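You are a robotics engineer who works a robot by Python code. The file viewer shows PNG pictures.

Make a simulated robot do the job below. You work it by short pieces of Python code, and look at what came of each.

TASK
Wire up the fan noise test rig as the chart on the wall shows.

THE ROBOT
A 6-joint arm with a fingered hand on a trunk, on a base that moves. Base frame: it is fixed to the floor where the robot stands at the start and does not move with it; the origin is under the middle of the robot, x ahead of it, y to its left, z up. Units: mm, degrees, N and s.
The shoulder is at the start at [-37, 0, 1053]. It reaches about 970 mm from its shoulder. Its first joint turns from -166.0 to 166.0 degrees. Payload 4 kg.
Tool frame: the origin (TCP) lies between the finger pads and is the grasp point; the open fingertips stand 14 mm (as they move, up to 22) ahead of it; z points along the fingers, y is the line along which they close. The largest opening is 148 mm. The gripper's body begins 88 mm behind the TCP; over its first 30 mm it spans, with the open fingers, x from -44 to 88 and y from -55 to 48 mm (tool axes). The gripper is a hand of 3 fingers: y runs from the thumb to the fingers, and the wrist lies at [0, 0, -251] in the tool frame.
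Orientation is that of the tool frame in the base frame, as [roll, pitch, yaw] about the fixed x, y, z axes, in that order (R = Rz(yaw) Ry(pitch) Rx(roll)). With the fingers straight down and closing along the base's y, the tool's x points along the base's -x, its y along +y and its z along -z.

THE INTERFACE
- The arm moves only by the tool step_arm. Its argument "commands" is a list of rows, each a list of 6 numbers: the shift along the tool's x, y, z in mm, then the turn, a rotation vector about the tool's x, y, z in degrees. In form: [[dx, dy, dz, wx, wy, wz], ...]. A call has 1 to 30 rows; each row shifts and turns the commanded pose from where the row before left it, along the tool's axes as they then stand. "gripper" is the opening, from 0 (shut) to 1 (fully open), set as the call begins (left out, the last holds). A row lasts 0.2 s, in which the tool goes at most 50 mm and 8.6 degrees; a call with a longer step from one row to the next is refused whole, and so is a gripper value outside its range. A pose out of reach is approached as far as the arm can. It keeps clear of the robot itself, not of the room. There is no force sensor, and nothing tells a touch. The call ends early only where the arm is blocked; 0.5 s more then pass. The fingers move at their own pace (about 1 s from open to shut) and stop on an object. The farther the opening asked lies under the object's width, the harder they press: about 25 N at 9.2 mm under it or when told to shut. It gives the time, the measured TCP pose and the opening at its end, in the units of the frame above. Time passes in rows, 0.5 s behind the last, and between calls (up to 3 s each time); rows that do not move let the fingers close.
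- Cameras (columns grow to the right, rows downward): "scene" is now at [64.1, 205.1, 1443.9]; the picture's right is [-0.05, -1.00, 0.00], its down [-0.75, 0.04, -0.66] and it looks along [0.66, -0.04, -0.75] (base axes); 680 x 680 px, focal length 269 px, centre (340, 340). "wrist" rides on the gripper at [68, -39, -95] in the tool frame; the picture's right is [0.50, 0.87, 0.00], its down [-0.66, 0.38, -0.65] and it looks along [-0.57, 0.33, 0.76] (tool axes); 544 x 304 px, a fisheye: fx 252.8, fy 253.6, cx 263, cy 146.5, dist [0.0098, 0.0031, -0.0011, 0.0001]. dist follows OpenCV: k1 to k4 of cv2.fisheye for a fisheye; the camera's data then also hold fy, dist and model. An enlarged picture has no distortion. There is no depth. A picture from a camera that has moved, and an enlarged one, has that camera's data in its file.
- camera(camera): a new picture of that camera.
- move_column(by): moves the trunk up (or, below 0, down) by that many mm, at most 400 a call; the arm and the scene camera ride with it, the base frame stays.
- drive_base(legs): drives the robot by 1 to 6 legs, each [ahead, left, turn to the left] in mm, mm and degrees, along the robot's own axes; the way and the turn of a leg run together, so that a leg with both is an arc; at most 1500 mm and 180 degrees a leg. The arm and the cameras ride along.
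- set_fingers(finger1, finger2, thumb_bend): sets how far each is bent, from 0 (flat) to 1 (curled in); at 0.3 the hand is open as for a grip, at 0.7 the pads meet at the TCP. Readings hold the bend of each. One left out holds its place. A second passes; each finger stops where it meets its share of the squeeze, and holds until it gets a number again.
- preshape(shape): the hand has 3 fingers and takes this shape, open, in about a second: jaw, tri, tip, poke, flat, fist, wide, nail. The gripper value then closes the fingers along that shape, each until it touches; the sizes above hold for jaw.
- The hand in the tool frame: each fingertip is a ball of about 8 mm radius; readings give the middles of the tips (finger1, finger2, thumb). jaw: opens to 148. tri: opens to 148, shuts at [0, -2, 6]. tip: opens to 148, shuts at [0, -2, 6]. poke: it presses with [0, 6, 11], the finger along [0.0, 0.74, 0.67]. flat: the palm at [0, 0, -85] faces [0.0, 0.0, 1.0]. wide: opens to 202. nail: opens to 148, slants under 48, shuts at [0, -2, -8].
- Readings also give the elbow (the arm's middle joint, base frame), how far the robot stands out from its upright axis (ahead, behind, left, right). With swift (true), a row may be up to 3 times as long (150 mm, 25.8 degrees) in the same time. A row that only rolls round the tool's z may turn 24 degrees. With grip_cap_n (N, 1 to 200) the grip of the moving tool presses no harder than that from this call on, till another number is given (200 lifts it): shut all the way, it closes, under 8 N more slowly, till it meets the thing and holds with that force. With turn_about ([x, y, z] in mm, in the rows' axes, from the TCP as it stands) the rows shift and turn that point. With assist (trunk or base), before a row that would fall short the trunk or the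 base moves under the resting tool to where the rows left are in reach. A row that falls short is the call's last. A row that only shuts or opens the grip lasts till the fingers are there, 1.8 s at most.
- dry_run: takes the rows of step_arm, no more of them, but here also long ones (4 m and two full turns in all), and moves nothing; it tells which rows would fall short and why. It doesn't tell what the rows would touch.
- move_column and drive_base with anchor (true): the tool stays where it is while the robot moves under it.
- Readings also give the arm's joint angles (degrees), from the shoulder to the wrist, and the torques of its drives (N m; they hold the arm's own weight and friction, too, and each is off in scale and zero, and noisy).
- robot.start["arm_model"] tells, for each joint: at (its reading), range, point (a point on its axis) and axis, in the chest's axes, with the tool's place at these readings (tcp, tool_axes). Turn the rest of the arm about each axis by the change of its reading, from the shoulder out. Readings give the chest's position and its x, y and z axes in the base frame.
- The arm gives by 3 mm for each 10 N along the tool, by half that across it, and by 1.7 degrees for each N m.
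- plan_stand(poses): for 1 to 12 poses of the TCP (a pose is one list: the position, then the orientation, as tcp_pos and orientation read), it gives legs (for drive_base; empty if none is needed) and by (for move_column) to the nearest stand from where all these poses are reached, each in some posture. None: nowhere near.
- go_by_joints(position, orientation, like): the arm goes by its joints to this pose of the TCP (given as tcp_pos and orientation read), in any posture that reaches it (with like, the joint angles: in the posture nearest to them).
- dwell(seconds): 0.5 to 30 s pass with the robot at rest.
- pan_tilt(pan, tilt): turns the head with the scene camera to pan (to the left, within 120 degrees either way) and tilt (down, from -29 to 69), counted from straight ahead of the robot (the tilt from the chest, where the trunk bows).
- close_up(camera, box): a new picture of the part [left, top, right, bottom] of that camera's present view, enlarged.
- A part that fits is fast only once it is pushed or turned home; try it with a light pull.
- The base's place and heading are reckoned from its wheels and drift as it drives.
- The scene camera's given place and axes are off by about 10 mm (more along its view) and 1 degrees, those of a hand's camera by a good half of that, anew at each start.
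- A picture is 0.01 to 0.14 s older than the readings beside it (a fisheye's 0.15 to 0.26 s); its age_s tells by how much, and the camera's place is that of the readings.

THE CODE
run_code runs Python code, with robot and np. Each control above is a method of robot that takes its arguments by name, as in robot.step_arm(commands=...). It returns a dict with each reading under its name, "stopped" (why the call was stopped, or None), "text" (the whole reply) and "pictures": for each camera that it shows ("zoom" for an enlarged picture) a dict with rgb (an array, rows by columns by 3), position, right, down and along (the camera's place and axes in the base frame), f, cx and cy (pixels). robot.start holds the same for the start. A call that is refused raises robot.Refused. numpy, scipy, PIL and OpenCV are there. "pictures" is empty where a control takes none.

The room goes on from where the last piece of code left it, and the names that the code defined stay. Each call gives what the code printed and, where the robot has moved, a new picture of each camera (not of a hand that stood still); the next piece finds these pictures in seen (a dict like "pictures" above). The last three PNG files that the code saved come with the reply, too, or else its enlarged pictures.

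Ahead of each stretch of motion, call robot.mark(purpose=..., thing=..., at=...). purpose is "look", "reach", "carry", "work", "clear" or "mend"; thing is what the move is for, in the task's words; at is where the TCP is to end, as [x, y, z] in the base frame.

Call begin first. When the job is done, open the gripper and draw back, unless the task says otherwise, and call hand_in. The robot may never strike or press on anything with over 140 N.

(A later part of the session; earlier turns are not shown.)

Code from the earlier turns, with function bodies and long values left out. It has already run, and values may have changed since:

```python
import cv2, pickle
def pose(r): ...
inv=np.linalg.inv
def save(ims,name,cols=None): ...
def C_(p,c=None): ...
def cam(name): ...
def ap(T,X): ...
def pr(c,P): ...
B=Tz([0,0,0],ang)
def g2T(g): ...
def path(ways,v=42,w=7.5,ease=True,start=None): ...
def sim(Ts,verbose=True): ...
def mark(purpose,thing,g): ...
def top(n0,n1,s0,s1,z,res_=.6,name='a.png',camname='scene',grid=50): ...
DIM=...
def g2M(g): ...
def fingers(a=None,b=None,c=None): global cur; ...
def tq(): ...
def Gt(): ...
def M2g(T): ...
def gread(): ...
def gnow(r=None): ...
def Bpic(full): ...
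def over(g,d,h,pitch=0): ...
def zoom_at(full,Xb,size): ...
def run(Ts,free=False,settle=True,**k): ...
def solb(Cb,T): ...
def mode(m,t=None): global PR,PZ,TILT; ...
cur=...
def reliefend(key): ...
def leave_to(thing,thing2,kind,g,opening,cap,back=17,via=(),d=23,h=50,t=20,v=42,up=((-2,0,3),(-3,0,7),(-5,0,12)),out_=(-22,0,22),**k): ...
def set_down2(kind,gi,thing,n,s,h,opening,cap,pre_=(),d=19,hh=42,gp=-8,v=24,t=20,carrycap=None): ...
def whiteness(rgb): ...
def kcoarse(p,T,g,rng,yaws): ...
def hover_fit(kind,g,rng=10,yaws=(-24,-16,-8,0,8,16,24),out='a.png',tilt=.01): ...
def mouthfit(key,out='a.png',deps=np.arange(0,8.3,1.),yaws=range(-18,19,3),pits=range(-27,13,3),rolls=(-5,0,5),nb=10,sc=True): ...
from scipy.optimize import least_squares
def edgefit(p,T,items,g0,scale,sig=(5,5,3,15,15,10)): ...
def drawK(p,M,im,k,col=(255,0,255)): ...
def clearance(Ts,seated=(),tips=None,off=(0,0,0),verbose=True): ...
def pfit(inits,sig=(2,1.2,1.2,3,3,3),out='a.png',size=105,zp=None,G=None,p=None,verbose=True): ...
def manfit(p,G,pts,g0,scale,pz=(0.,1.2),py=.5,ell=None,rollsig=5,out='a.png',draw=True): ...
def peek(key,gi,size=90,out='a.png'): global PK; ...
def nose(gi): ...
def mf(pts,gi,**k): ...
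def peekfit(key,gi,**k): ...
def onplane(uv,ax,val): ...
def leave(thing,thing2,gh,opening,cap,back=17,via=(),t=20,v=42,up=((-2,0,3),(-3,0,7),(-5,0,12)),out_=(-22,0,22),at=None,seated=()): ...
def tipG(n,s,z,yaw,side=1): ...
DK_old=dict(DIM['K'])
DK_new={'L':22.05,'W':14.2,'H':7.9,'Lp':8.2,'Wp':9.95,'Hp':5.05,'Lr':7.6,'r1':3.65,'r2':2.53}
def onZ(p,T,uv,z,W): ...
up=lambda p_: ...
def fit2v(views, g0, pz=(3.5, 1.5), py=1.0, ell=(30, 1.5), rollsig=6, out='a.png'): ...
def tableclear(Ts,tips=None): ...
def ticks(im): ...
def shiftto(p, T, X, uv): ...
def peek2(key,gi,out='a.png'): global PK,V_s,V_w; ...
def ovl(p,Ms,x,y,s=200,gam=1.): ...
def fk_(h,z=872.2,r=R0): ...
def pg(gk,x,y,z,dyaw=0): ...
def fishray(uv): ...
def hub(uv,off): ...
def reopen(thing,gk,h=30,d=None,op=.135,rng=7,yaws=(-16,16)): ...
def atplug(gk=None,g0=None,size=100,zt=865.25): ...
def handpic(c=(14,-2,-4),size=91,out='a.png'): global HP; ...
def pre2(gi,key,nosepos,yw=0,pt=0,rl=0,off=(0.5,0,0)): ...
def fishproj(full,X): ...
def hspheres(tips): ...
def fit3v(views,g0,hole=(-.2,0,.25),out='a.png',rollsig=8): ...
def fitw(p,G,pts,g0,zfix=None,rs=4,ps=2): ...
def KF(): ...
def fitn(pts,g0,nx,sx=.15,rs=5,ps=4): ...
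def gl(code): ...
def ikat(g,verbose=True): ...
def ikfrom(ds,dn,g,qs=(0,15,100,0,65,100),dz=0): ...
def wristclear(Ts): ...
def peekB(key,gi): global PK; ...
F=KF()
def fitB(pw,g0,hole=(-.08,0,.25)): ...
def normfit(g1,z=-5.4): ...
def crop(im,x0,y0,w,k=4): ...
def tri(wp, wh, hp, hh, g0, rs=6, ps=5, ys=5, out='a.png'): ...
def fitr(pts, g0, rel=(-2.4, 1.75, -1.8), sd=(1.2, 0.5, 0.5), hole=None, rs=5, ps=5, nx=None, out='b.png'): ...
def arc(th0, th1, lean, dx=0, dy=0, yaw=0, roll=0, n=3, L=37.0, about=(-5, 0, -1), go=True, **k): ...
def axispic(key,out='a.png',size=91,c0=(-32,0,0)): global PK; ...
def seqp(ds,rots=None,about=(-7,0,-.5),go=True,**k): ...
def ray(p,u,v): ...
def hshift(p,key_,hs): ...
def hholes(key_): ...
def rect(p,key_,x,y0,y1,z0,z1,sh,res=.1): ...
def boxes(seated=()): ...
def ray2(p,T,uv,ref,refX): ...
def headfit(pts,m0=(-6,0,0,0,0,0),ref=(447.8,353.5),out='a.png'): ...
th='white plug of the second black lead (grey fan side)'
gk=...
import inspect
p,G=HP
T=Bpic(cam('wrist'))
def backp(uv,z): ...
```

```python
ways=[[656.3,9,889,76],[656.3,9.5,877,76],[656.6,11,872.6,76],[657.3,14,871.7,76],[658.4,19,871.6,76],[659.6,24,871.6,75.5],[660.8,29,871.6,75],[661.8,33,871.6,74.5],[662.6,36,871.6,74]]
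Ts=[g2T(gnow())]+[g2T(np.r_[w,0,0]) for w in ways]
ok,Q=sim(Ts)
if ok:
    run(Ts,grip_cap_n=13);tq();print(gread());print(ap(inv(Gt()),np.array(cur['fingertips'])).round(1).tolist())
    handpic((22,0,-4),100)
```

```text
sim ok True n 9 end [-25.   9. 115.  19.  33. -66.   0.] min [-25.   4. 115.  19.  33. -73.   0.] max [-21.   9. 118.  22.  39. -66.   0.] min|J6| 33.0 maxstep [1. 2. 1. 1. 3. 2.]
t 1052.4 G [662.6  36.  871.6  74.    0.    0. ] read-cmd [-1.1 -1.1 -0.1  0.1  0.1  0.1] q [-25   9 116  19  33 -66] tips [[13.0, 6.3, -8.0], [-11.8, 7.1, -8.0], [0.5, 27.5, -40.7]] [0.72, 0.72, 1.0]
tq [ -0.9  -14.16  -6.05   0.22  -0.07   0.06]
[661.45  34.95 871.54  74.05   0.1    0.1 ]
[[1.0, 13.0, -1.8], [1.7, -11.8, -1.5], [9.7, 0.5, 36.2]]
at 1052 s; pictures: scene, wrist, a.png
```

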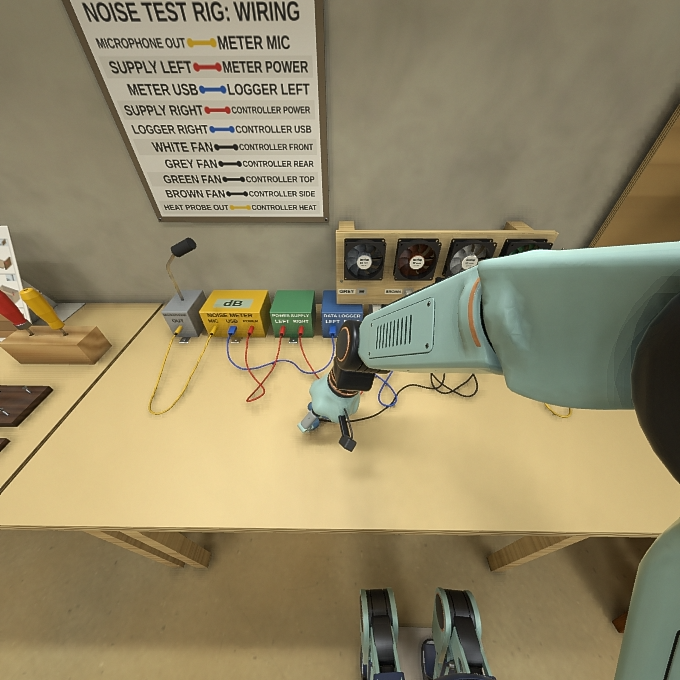

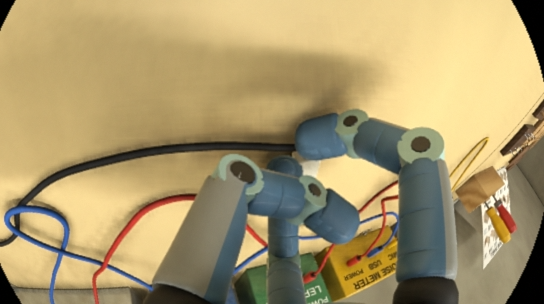

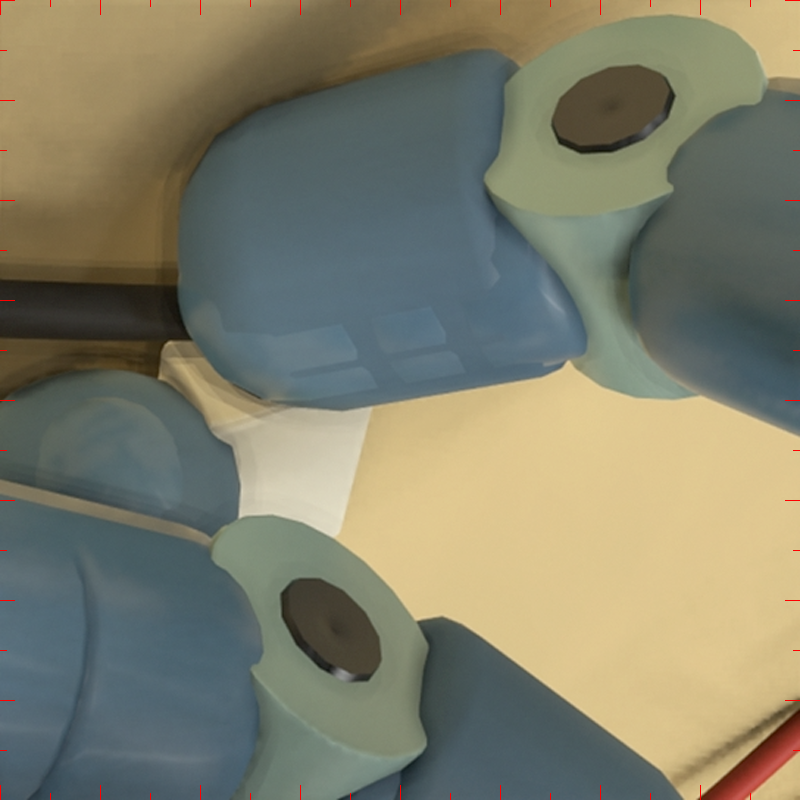

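```python
p,G=HP
full=cam('wrist');T=Bpic(full)
def backp(uv,z):
    c=C_(p);uv=np.array(uv,float)*p['rgb'].shape[0]/800
    return least_squares(lambda a:pr(c,ap(T,[a[0],a[1],z]))-uv,[660.,20.]).x.round(1)
for uv in [(172,343),(370,410),(340,535),(240,440)]:print(uv,backp(uv,868.0),backp(uv,861.3))
for uv in [(0,308),(170,312)]:print(uv,backp(uv,864))
print(ap(inv(B)@pose(cur),np.array(cur['fingertips'])).round(1).tolist())
print(F.keys() if isinstance(F,dict) else F)
handpic((8,-8,-4),91,'a.png')
top(620,740,-20,100,865,.15,'b.png')
```

```text
(172, 343) [660.3  35.9] [668.7  42.1]
(370, 410) [670.5  57.5] [679.9  65.9]
(340, 535) [688.3  63.5] [699.5  72.4]
(240, 440) [672.7  46.7] [682.4  54.1]
(0, 308) [660.1  24.2]
(170, 312) [661.8  38. ]
[[649.2, 39.4, 869.8], [673.3, 33.4, 870.0], [663.7, 44.5, 907.7]]
dict_keys(['FR', 'PR', 'RR', 'RL', 'PL', 'FL', 'RB', 'PRb', 'PLb', 'FLb', 'FRb', 'QR', 'QL', 'right', 'left', 'front', 'pright', 'pleft', 'pfront', 'rear', 'rel', 'leftb', 'rightb', 'rtop', 'LB', 'axis'])
px->n=740-0.15*y, s=100-0.15*x
at 1052 s; pictures: a.png, b.png
```

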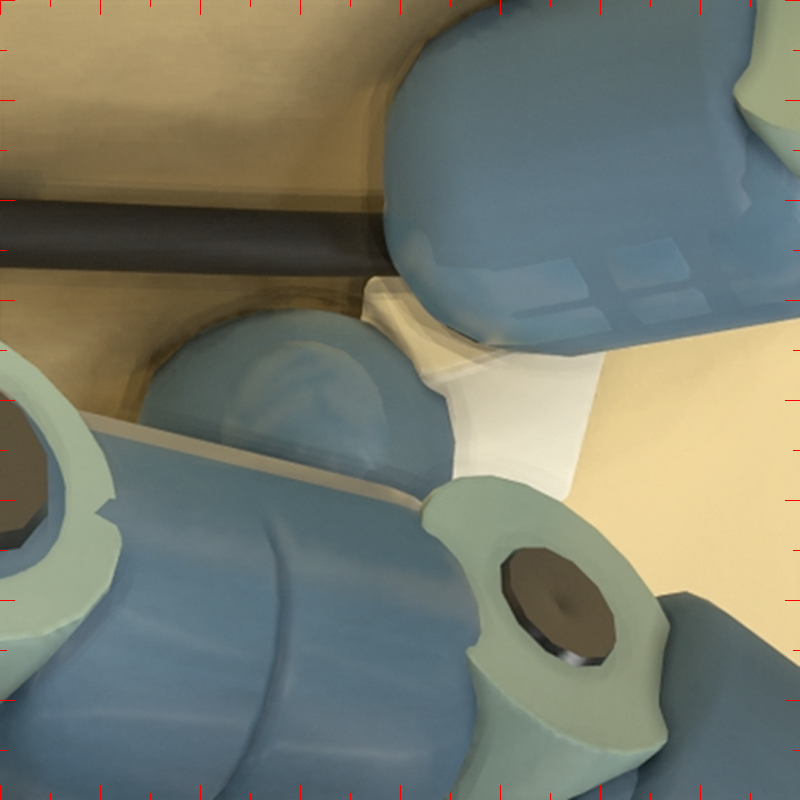

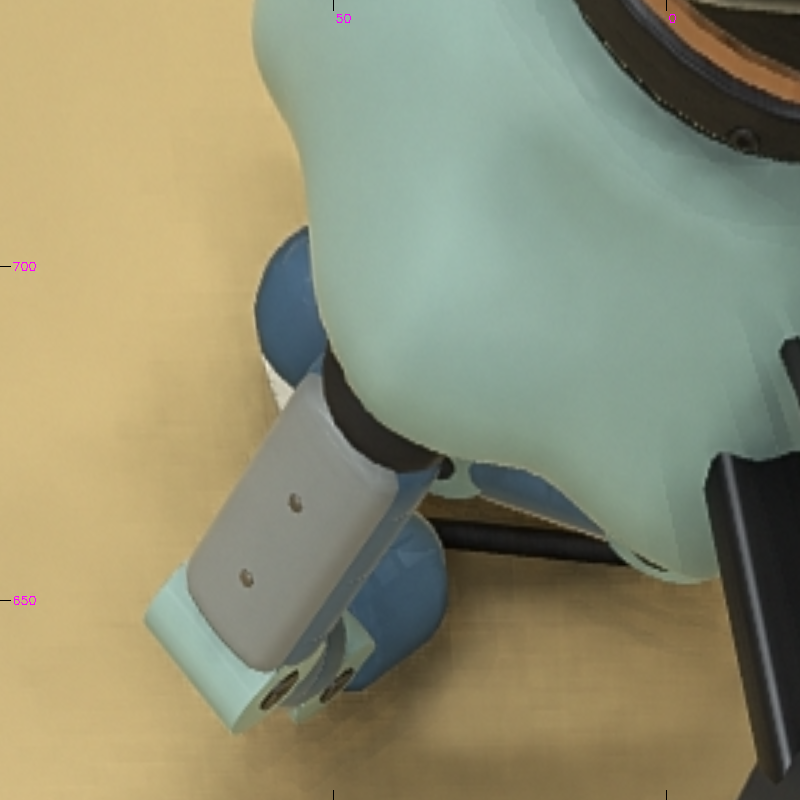

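```python
p,G=HP
im=up(p);c_=im[240:540,330:630].astype(float)
c_=np.clip((c_-110)*2.0,0,255).astype('u1')
save(ticks(cv2.resize(c_,(900,900),interpolation=cv2.INTER_CUBIC)),'a.png')
print((inv(T)@np.r_[p['position'],1]).round(1))
```

```text
[577.5 -14.  936.    1. ]
at 1052 s; pictures: a.png
```

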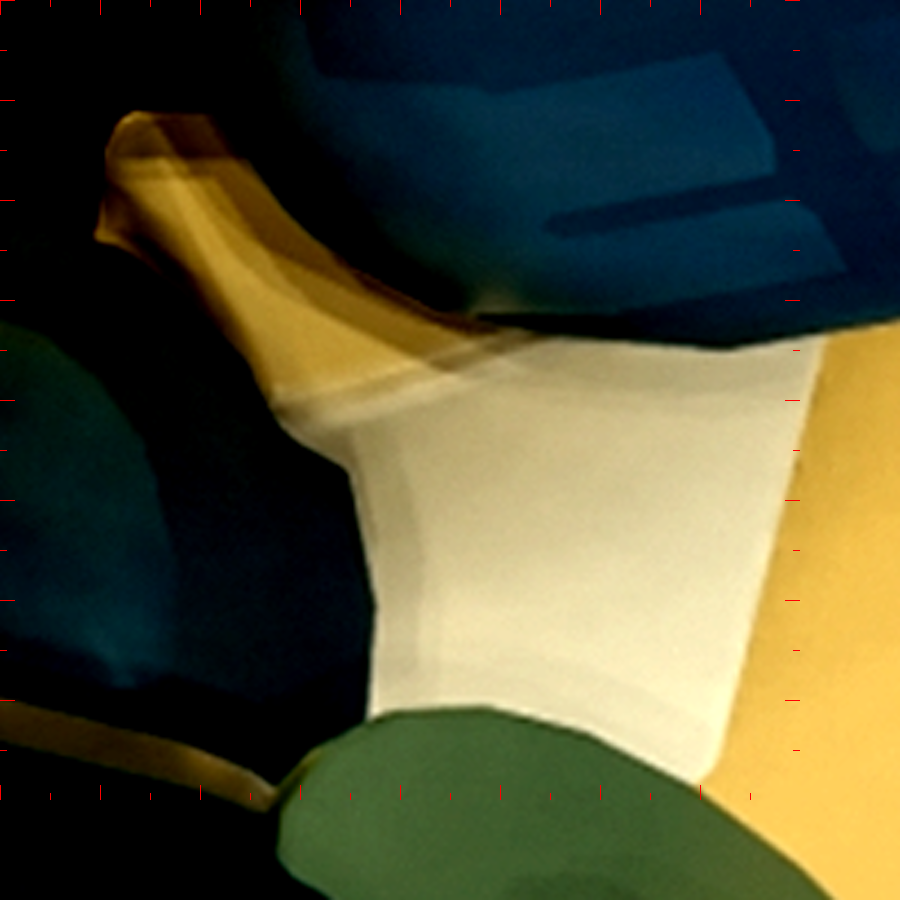

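```python
print({k:v for k,v in KF().items() if k in('RB','RR','rear','left','FL','rightb')})
Fk=KF();c=C_(p);k=800/p['rgb'].shape[0]
pts=[('RB',(366,278)),('RR',(421,377)),('rear',(507,352)),('left',(605,353)),('FL',(568,502)),('rightb',(362,318))]
def f(g):
    r=[];M=T@g2M(g)
    for nm,uv in pts:
        a,b=Fk[nm];uv=np.array(uv,float);A=pr(c,ap(M,a))*k
        if b is None:r+=list((A-uv)/3)
        else:d=pr(c,ap(M,b))*k-A;r.append((d[0]*(uv-A)[1]-d[1]*(uv-A)[0])/np.linalg.norm(d)/2)
    V=np.array([[x,y,z] for x in(-22,0) for y in(-7.1,7.1) for z in(-3.95,3.95)]);r.append((ap(g2M(g),V)[:,2].min()-860.3)/.5)
    return np.array(r)
s=least_squares(f,[690,57,864,18,0,0.]);print(s.x.round(1),s.fun.round(1));g_=s.x
print(ap(g2M(g_),[[-22,-7.1,0],[-22,7.1,0],[-29.6,0,0],[0,-7.1,0]]).round(1))
save(drawK(p,T@g2M(g_),up(p),k),'a.png')
```

```text
{'RR': ([-22.05, -7.0, 3.85], None), 'FL': ([0, 7.0, 3.85], None), 'RB': ([-22.05, -7.0, -3.85], None), 'left': ([-22.05, 7.0, 3.85], [0, 7.0, 3.85]), 'rear': ([-22.05, -7.0, 3.85], [-22.05, 7.0, 3.85]), 'rightb': ([-22.05, -7.0, -3.85], [0, -7.0, -3.85])}
[688.6  54.9 865.4  16.6  -1.    0.2] [ 1.2  2.3 -2.2 -0.7  1.3 -0.2 -1.  -0.4  1.8  1.5]
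[[669.5  41.9 865. ]
 [665.4  55.5 865. ]
 [660.2  46.5 864.9]
 [690.6  48.1 865.4]]
at 1052 s; pictures: a.png
```

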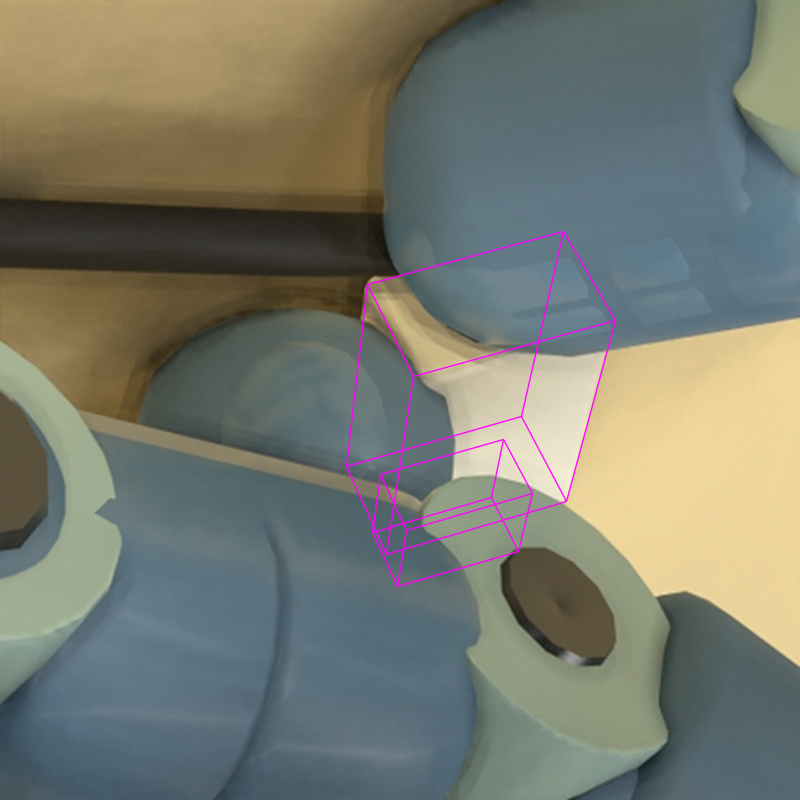

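```python
mark('reach',th,[659.8,45.5,871.6,26,0,0])
ways=[[661.2,36.4,871.6,67],[660.2,37.8,871.6,60],[659.7,39.3,871.6,52.5],[659.4,40.9,871.6,45],[659.3,42.6,871.6,38],[659.4,44.1,871.6,31.5],[659.6,45.5,871.6,26]]
Ts=[g2T(gnow())]+[g2T(np.r_[w,0,0]) for w in ways]
ok,Q=sim(Ts)
if ok:
    run(Ts);tq();print(gread());print(ap(inv(Gt()),np.array(cur['fingertips'])).round(1).tolist())
    handpic((22,0,-4),100)
```

```text
sim ok True n 7 end [-36.   7. 120. -23.  25.  27.   0.] min [-36.   6. 115. -23.  23. -66.   0.] max [-25.   9. 121.  19.  33.  27.   0.] min|J6| 23.0 maxstep [ 2.  1.  2.  8.  3. 16.]
t 1054.5 G [659.6  45.5 871.6  26.   -0.    0. ] read-cmd [-0.2 -0.6 -0.4 -0.3  0.1  0.2] q [-36   7 120 -23  25  28] tips [[13.0, 6.3, -8.0], [-11.8, 7.1, -8.0], [0.5, 27.5, -40.7]] [0.72, 0.72, 1.0]
tq [ -1.25 -13.26  -6.02   0.07  -0.3    0.02]
[659.36  44.92 871.24  25.65   0.1    0.2 ]
[[1.0, 13.0, -1.8], [1.7, -11.8, -1.5], [9.7, 0.5, 36.2]]
at 1055 s; pictures: scene, wrist, a.png
```

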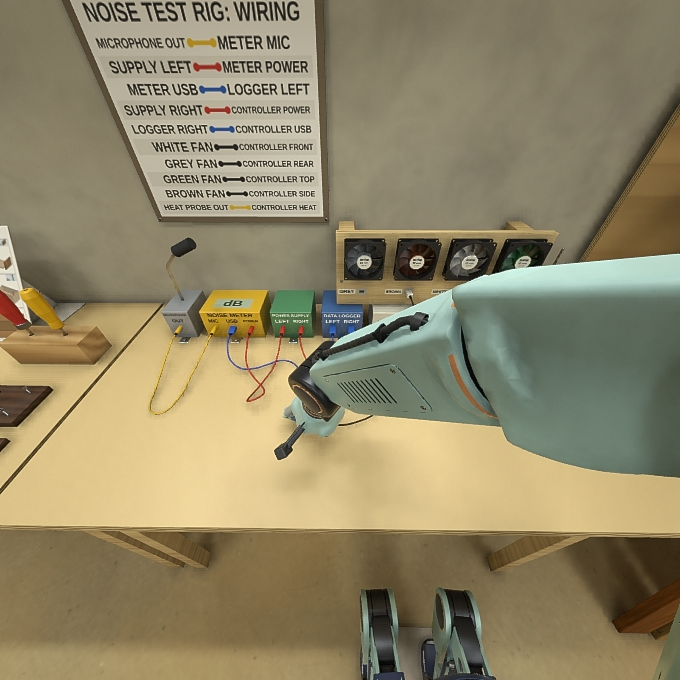

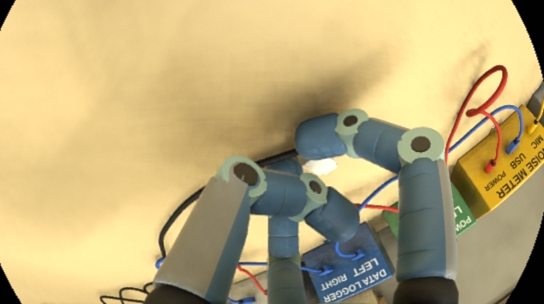

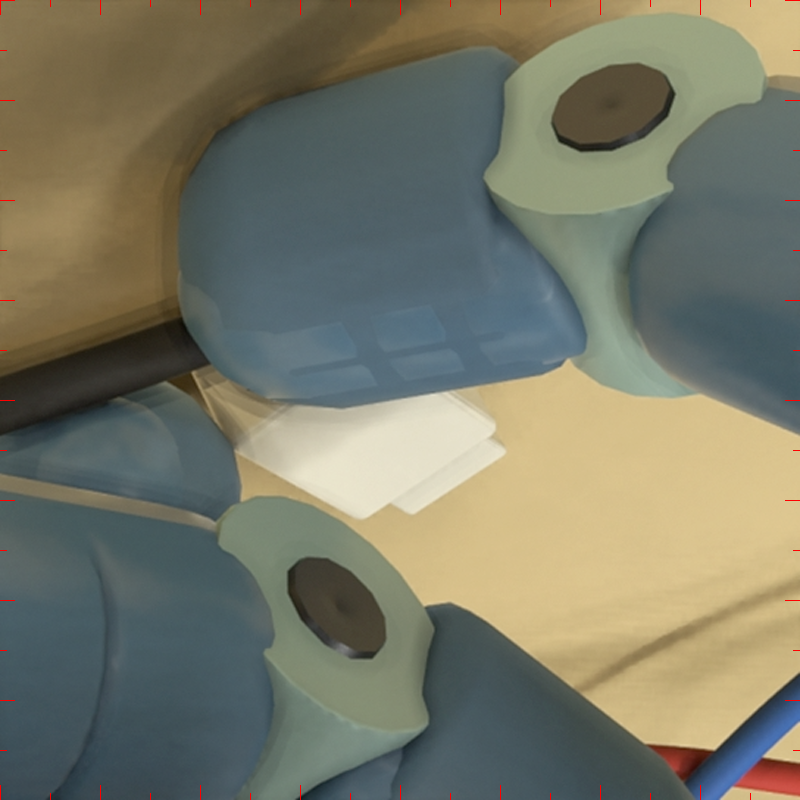

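```python
p,G=HP
g_=fitw(p,G,[('FR',(362,520)),('PR',(412,516)),('PL',(508,452)),('FL',(498,430)),('RR',(236,452)),('left',(452,394))],[29,0,-6,0,0,0],rs=20,ps=20)
print(g_.round(1),ap(g2M(g_),[[-29.6,0,0],[-22,-7.1,0],[-22,7.1,0]]).round(1))
print(M2g(g2M(gread())@g2M(g_)).round(1))
save(drawK(p,G@g2M(g_),up(p),800/p['rgb'].shape[0]),'b.png')
handpic((-5,-12,-4),130,'a.png')
top(600,760,-60,100,865,.2,'c.png')
```

```text
[ 35.1  -7.6  -6.8 -19.    1.3  -0.1] cost 3.5 [[-39.1, 8.3, 4.2], [-30.3, -14.9, 4.6]]
[ 35.1  -7.6  -6.8 -19.    1.3  -0.1] [[ 7.1  2.1 -6.2]
 [12.  -7.1 -6.3]
 [16.6  6.3 -6.3]]
[694.3  53.3 864.3   6.6   1.4   0. ]
px->n=760-0.2*y, s=100-0.2*x
at 1055 s; pictures: b.png, a.png, c.png
```

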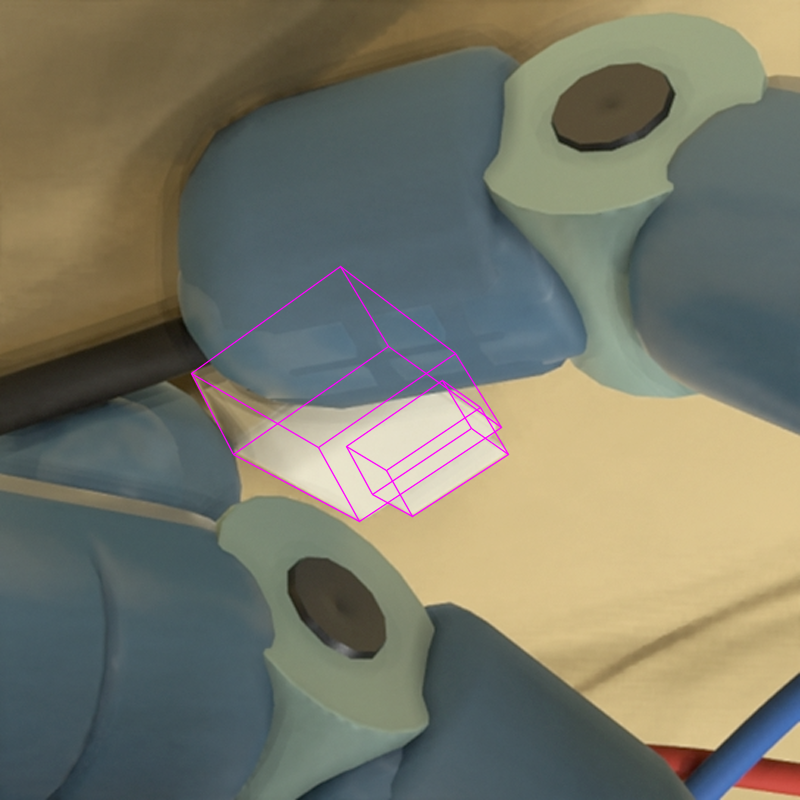

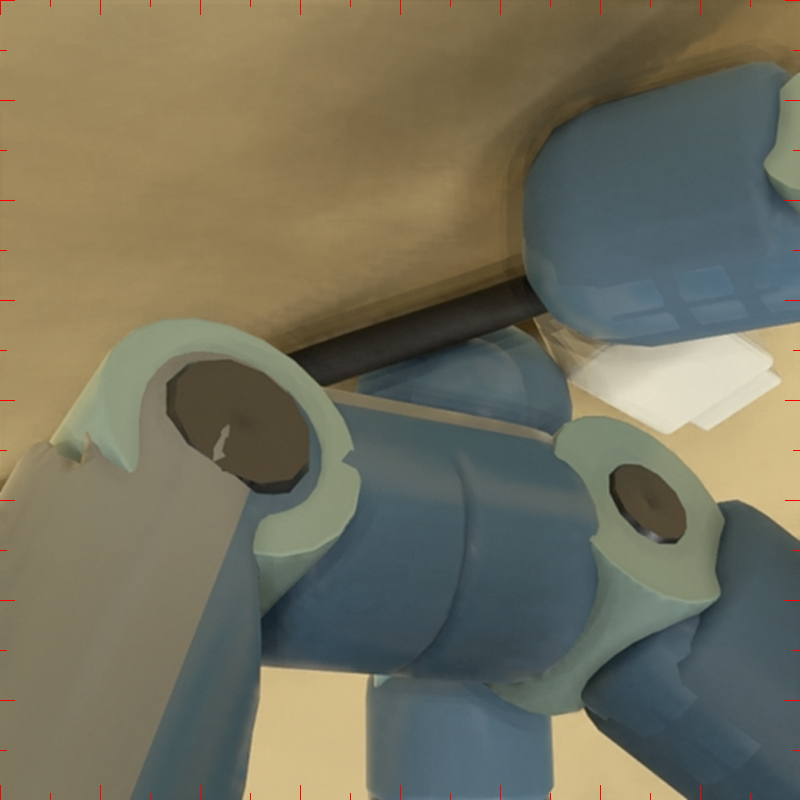

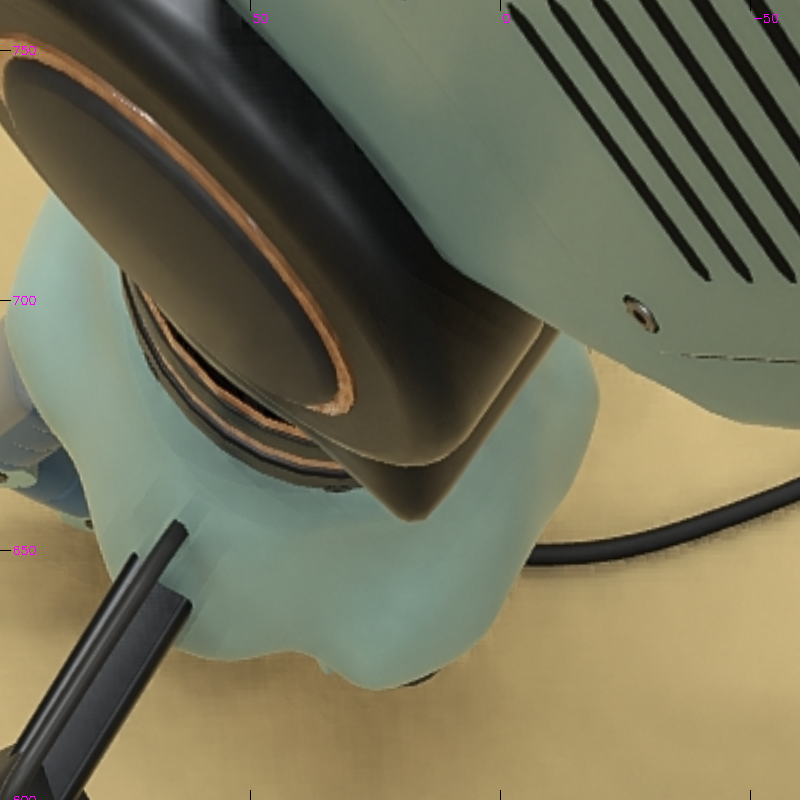

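```python
mark('reach',th,[673,51.5,871.6,27,0,0])
ways=[[662.6,46.7,871.6,26],[666.2,48.2,871.6,26],[669.9,49.9,871.6,26.5],[673,51.5,871.6,27]]
Ts=[g2T(gnow())]+[g2T(np.r_[w,0,0]) for w in ways]
ok,Q=sim(Ts)
if ok:
    run(Ts);tq();print(gread());print(ap(inv(Gt()),np.array(cur['fingertips'])).round(1).tolist())
    handpic((22,0,-4),100)
```

```text
sim ok True n 4 end [-35.   9. 118. -21.  26.  24.   0.] min [-36.   7. 118. -23.  25.  24.   0.] max [-35.   9. 120. -21.  26.  27.   0.] min|J6| 25.0 maxstep [0. 0. 1. 1. 0. 1.]
t 1056.2 G [673.   51.5 871.6  27.    0.    0. ] read-cmd [-1.1 -1.5 -1.9 -0.4  0.1  0.1] q [-35   8 118 -21  26  24] tips [[13.0, 6.3, -8.0], [-11.8, 7.1, -8.0], [0.7, 26.8, -42.5]] [0.72, 0.72, 1.0]
tq [ -1.21 -13.65  -5.75  -0.05  -0.31   0.08]
[671.91  49.99 869.74  26.55   0.1    0.1 ]
[[1.0, 13.0, -1.8], [1.7, -11.8, -1.5], [8.4, 0.7, 37.7]]
at 1056 s; pictures: scene, wrist, a.png
```

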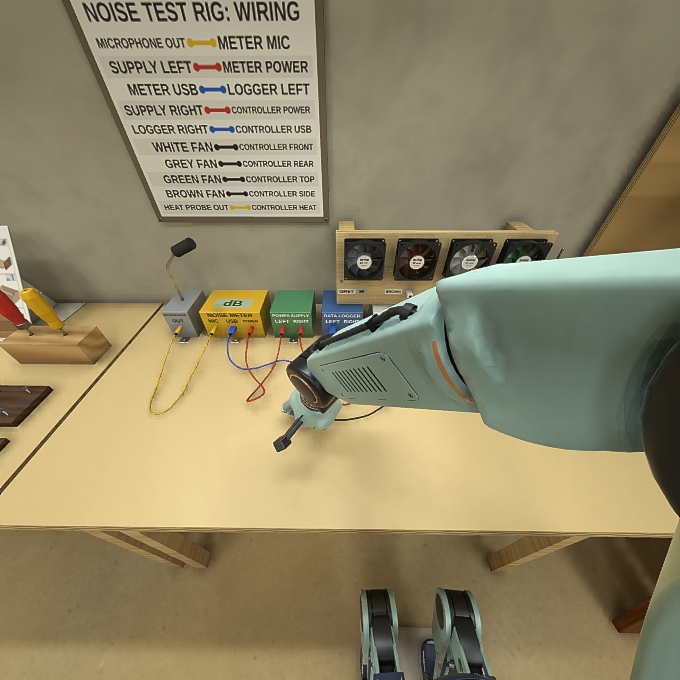

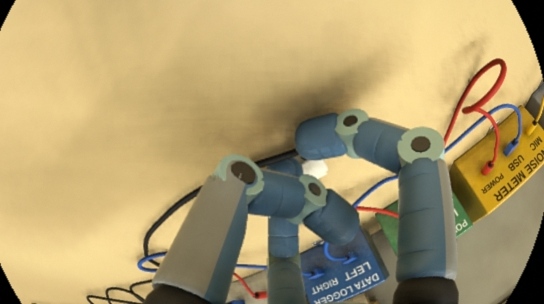

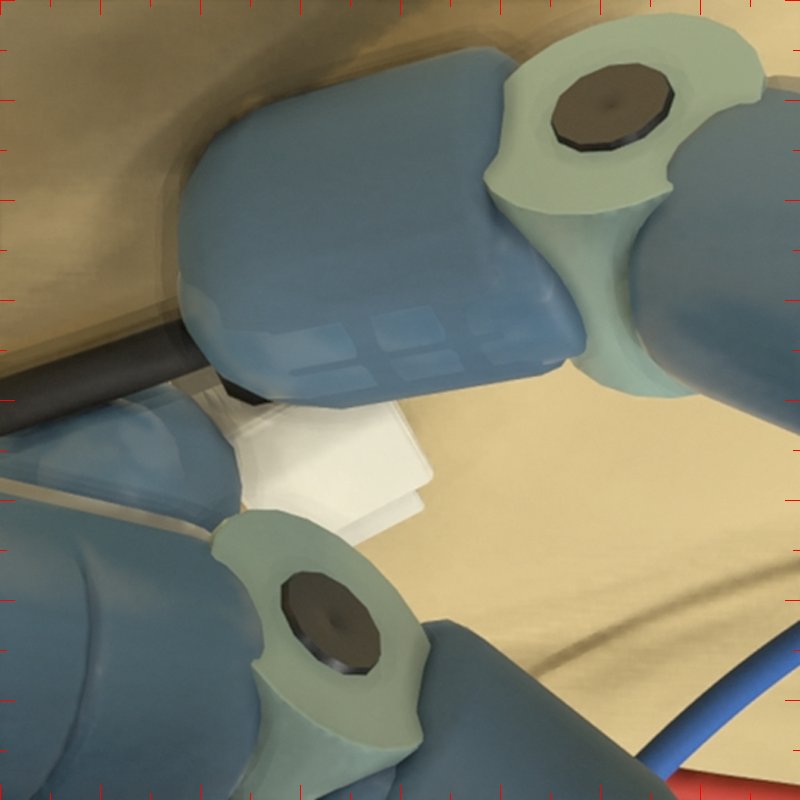

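```python
p,G=HP
g_=fitw(p,G,[('PL',(426,509)),('FL',(435,478)),('left',(396,403)),('front',(342,532)),('pfront',(358,545)),('rear',(240,434)),('rear',(278,408))],[29,-12,-6,-30,0,0],rs=3,ps=3)
print(g_.round(1),ap(g2M(g_),[[-29.6,0,0],[-22,-7.1,0],[-22,7.1,0]]).round(1))
print(M2g(g2M(gread())@g2M(g_)).round(1))
save(drawK(p,G@g2M(g_),up(p),800/p['rgb'].shape[0]),'b.png')
print(cur.keys());print(cur['chest'] if 'chest' in cur else '')
```

```text
[  7.2   2.1   7.5 -31.5   5.1  -1.7] cost 15.2 [[-10.1, 6.3, -10.0], [3.4, -14.4, -9.1]]
[  7.2   2.1   7.5 -31.5   5.1  -1.7] [[-17.9  17.5  10.1]
 [-15.2   7.5   9.6]
 [ -7.8  19.6   9.2]]
[677.4  55.1 877.2  -5.    5.2  -1.7]
dict_keys(['stopped', 'text', 'time', 'tcp_pos', 'orientation', 'width', 'shape', 'bend', 'fingertips', 'joint angles', 'joint torques', 'elbow', "joints allow a turn about the tool's z of", 'trunk travel left (down, up)', 'robot x, y, heading', 'stands out', 'chest position', 'chest axes', 'head pan, tilt', 'pictures'])

at 1056 s; pictures: b.png
```

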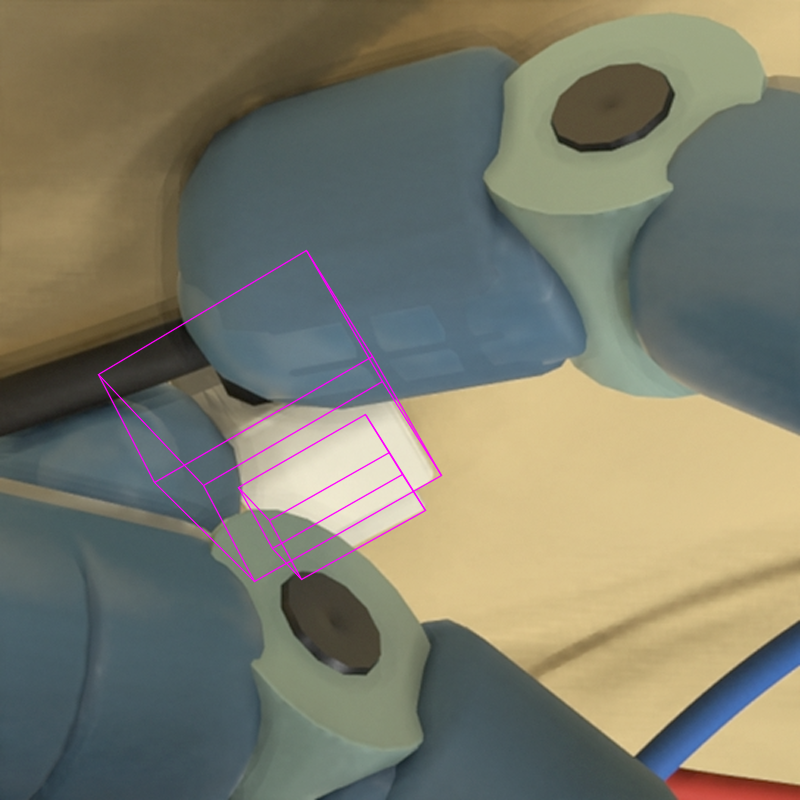

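```python
g_=fitw(p,G,[('PL',(426,509)),('FL',(435,478)),('left',(396,403)),('front',(342,532)),('pfront',(358,545)),('rear',(240,434)),('rear',(278,408))],[29,-12,-6,-30,0,0],zfix=-5.8,rs=6,ps=6)
print(g_.round(1),ap(g2M(g_),[[-29.6,0,0],[-22,-7.1,0],[-22,7.1,0]]).round(1))
print(M2g(g2M(gread())@g2M(g_)).round(1))
save(drawK(p,G@g2M(g_),up(p),800/p['rgb'].shape[0]),'b.png')
print(cur['chest position'],cur['trunk travel left (down, up)'])
im=up(p);c_=im[300:600,150:450].astype(float)
c_=np.clip((c_-20)*1.25,0,255).astype('u1')
save(ticks(cv2.resize(c_,(900,900),interpolation=cv2.INTER_CUBIC)),'a.png')
```

```text
[ 30.7 -12.6  -5.8 -32.4  -0.4  -1.9] cost 30.0 [[-38.8, 5.6, 4.5], [-24.9, -15.0, 4.0]]
[ 30.7 -12.6  -5.8 -32.4  -0.4  -1.9] [[ 5.7  3.2 -6. ]
 [ 8.3 -6.8 -5.7]
 [15.9  5.2 -6.2]]
[705.   52.4 863.9  -5.9  -0.2  -1.8]
[268.7, -135.0, 981.0] [-125.0, 192.0]
at 1056 s; pictures: b.png, a.png
```

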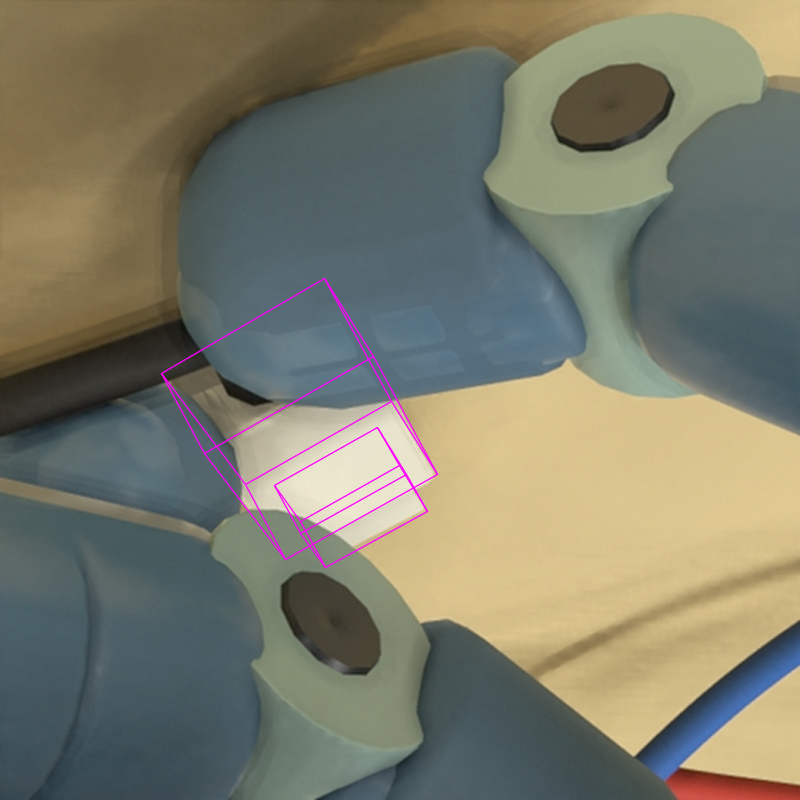

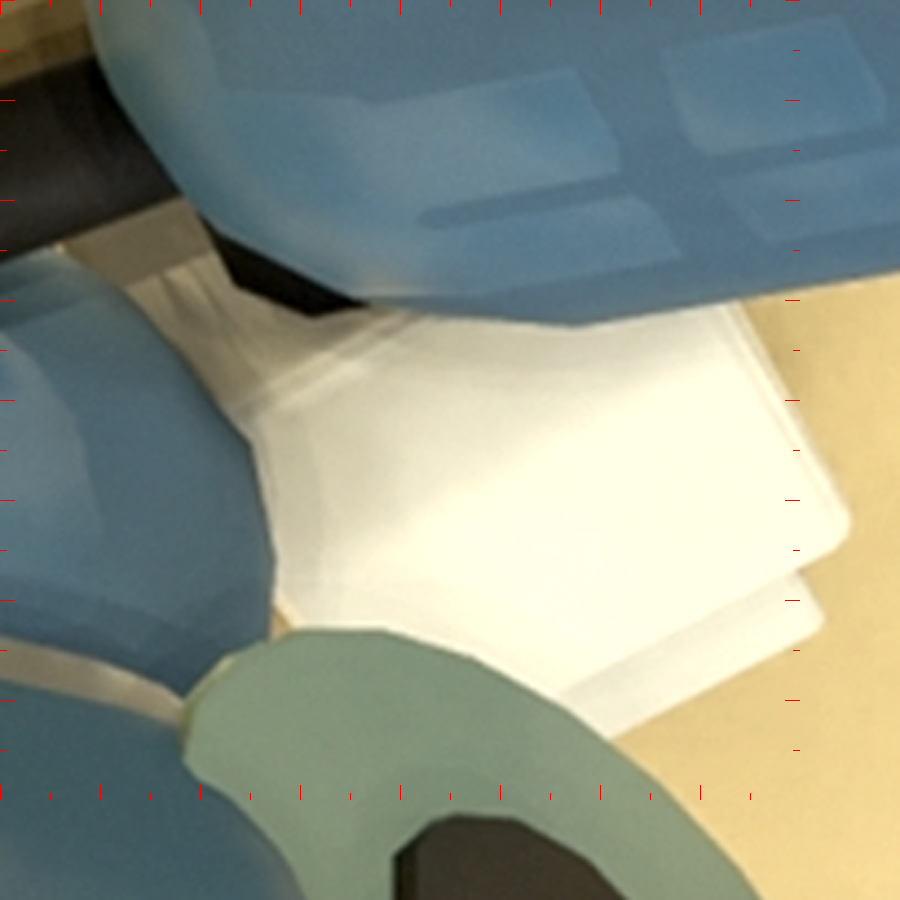

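```python
mark('mend',th,[671,6,872.5,66,0,0])
Ts=[g2T(gnow()),g2T([673,51.5,873.4,27,0,0])]
run(Ts,grip_cap_n=5);tq();print(gread())
fingers(.965,None,.965);tq();print(gread())
handpic((22,0,-4),100)
```

```text
t 1057.3 G [673.   51.5 873.4  27.    0.    0. ] read-cmd [-0.5 -1.9  0.4 -0.4  0.1  0.1] q [-35   8 118 -21  26  24] tips [[13.0, 6.3, -8.0], [-11.8, 7.1, -8.0], [0.7, 26.8, -42.5]] [0.72, 0.72, 1.0]
tq [ -1.37 -13.68  -6.17  -0.04  -0.29   0.07]
[672.5   49.57 873.84  26.55   0.1    0.1 ]
t 1058.6 G [673.   51.5 873.4  27.    0.    0. ] read-cmd [-0.5 -1.9  0.4 -0.3  0.1  0. ] q [-35   8 118 -21  26  24] tips [[7.3, 3.5, -11.2], [-8.7, 2.8, -12.1], [0.9, 26.7, -43.3]] [0.75, 0.75, 1.0]
tips in G [[-2.8, 7.3, 0.3], [-3.7, -8.7, 0.9], [8.1, 0.9, 38.4]]
tq [ -1.16 -13.85  -6.26  -0.01  -0.32   0.05]
[672.49  49.59 873.84  26.65   0.1   -0.  ]
at 1059 s; pictures: scene, wrist, a.png
```

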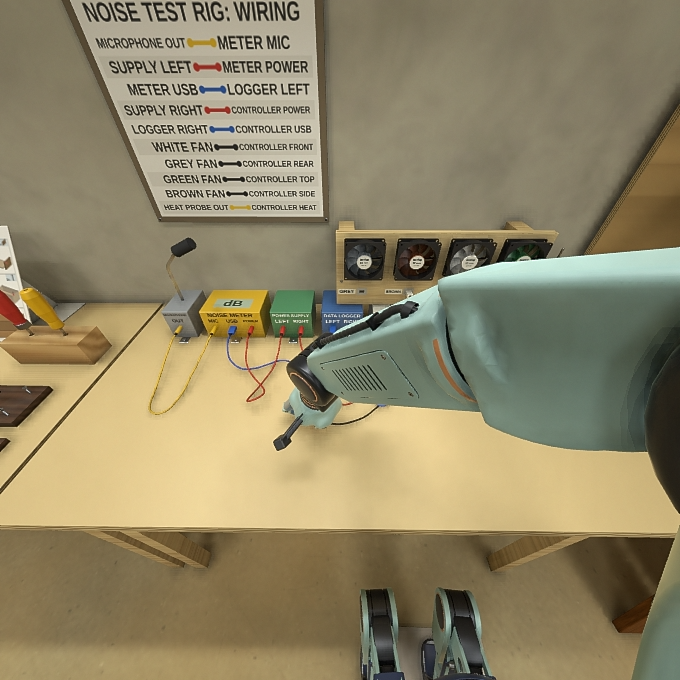

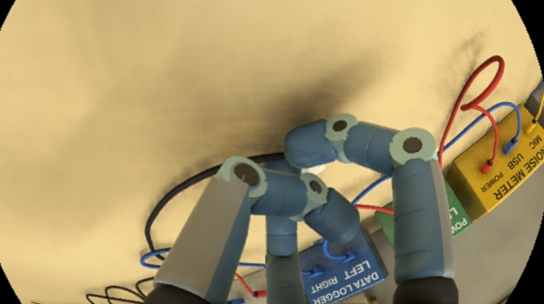

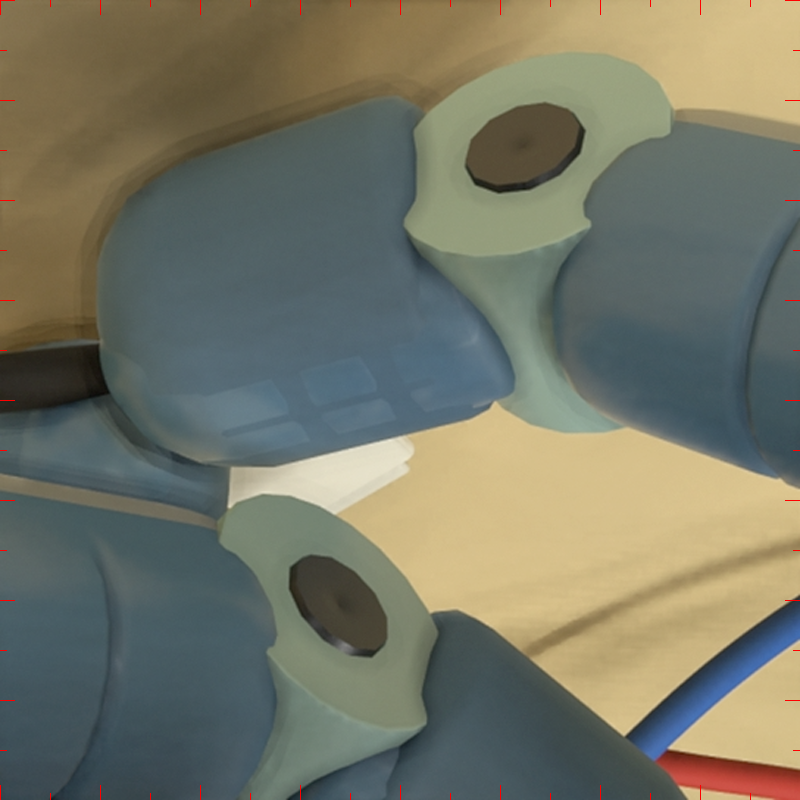

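```python
Ts=path([[673,44,872.4,42],[672.5,31,872.2,60],[671.5,18,872.2,68],[670.5,4,872.2,68]],v=7,w=7)
ok,Q=sim(Ts)
if ok:
    run(Ts);tq();print(gread());print(ap(inv(Gt()),np.array(cur['fingertips'])).round(1).tolist())
    handpic((22,0,-4),100)
    top(600,760,-70,90,865,.2,'c.png')
```

```text
sim ok True n 10 end [-21.   7. 118.  20.  32. -64.   0.] min [-35.   7. 116. -21.  24. -64.   0.] max [-21.   8. 118.  20.  32.  24.   0.] min|J6| 24.0 maxstep [ 2.  0.  1.  8.  2. 15.]
t 1061.5 G [670.5   4.  872.2  68.    0.    0. ] read-cmd [-0.8 -1.3 -0.2 -0.1 -0.2 -0.1] q [-21   7 118  20  32 -64] tips [[7.1, 2.6, -12.3], [-7.7, 2.9, -11.1], [0.7, 26.4, -41.9]] [0.76, 0.75, 1.0]
tq [ -0.96 -13.62  -6.34   0.15  -0.12   0.06]
[669.74   2.72 871.95  67.85  -0.2   -0.1 ]
[[-4.0, 7.1, 1.0], [-3.3, -7.7, -0.0], [8.3, 0.7, 37.0]]
px->n=760-0.2*y, s=90-0.2*x
at 1062 s; pictures: scene, wrist, a.png, c.png
```

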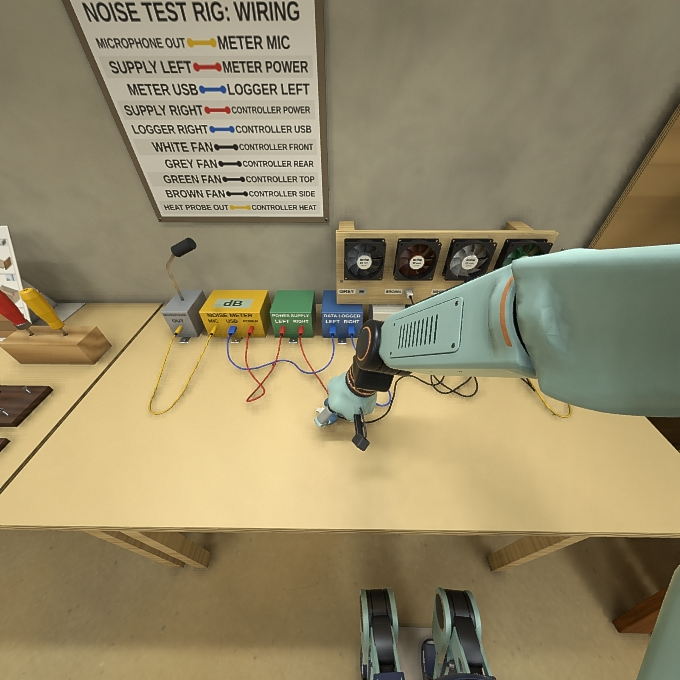

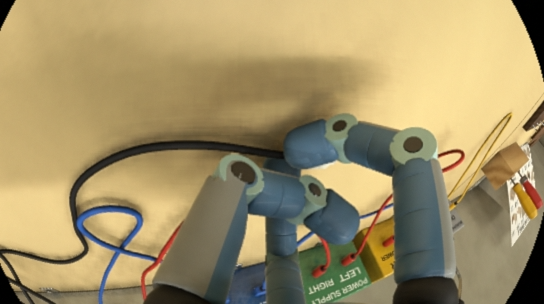

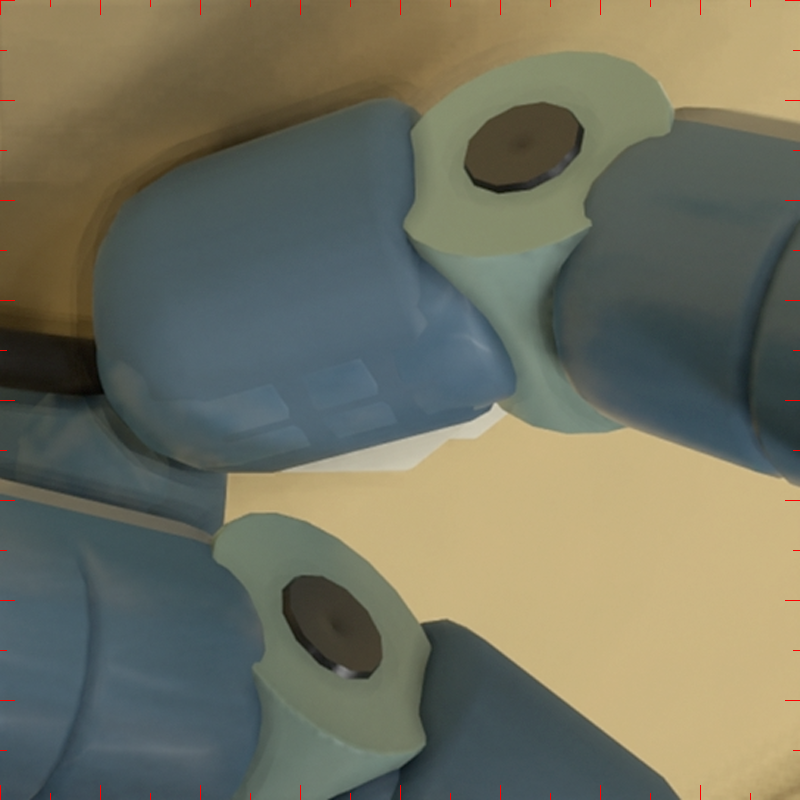

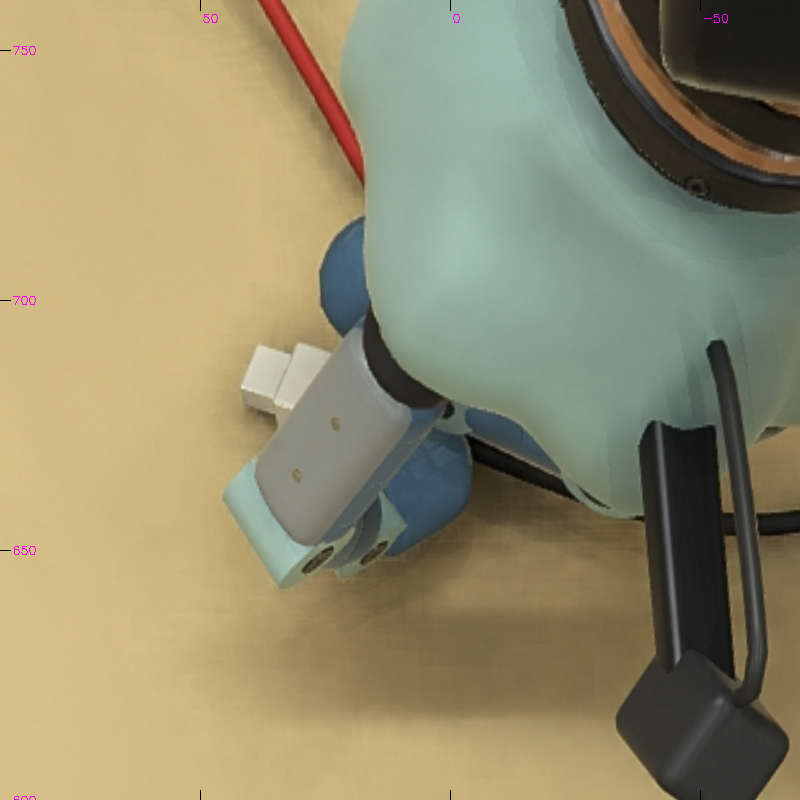

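```python
p,G=HP
g_=fitw(p,G,[('FR',(412,470)),('PR',(474,437)),('right',(280,471)),('front',(450,441)),('pfront',(505,415)),('pright',(452,439))],[30,0,-5,0,0,0],zfix=-5.5,rs=8,ps=8)
print(g_.round(1),ap(g2M(g_),[[-29.6,0,0],[-22,-7.1,0],[-22,7.1,0]]).round(1))
print(M2g(g2M(gread())@g2M(g_)).round(1))
fs=cam('scene');q=zoom_at(fs,ap(B,[678,22,866]),16);HQ=q
save([ticks(drawK(p,G@g2M(g_),up(p),800/p['rgb'].shape[0])),ticks(up(q))],'a.png')
```

```text
[31.2  1.1 -5.5 -4.7 10.2  3.7] cost 6.9 [[-36.1, 3.1, -0.1], [-34.1, -11.6, 0.2]]
[31.2  1.1 -5.5 -4.7 10.2  3.7] [[ 2.1  3.5 -0.3]
 [ 8.9 -4.2 -2.1]
 [10.3  9.9 -1.2]]
[680.5  32.  866.6  63.2  10.    3.6]
at 1062 s; pictures: a.png
```

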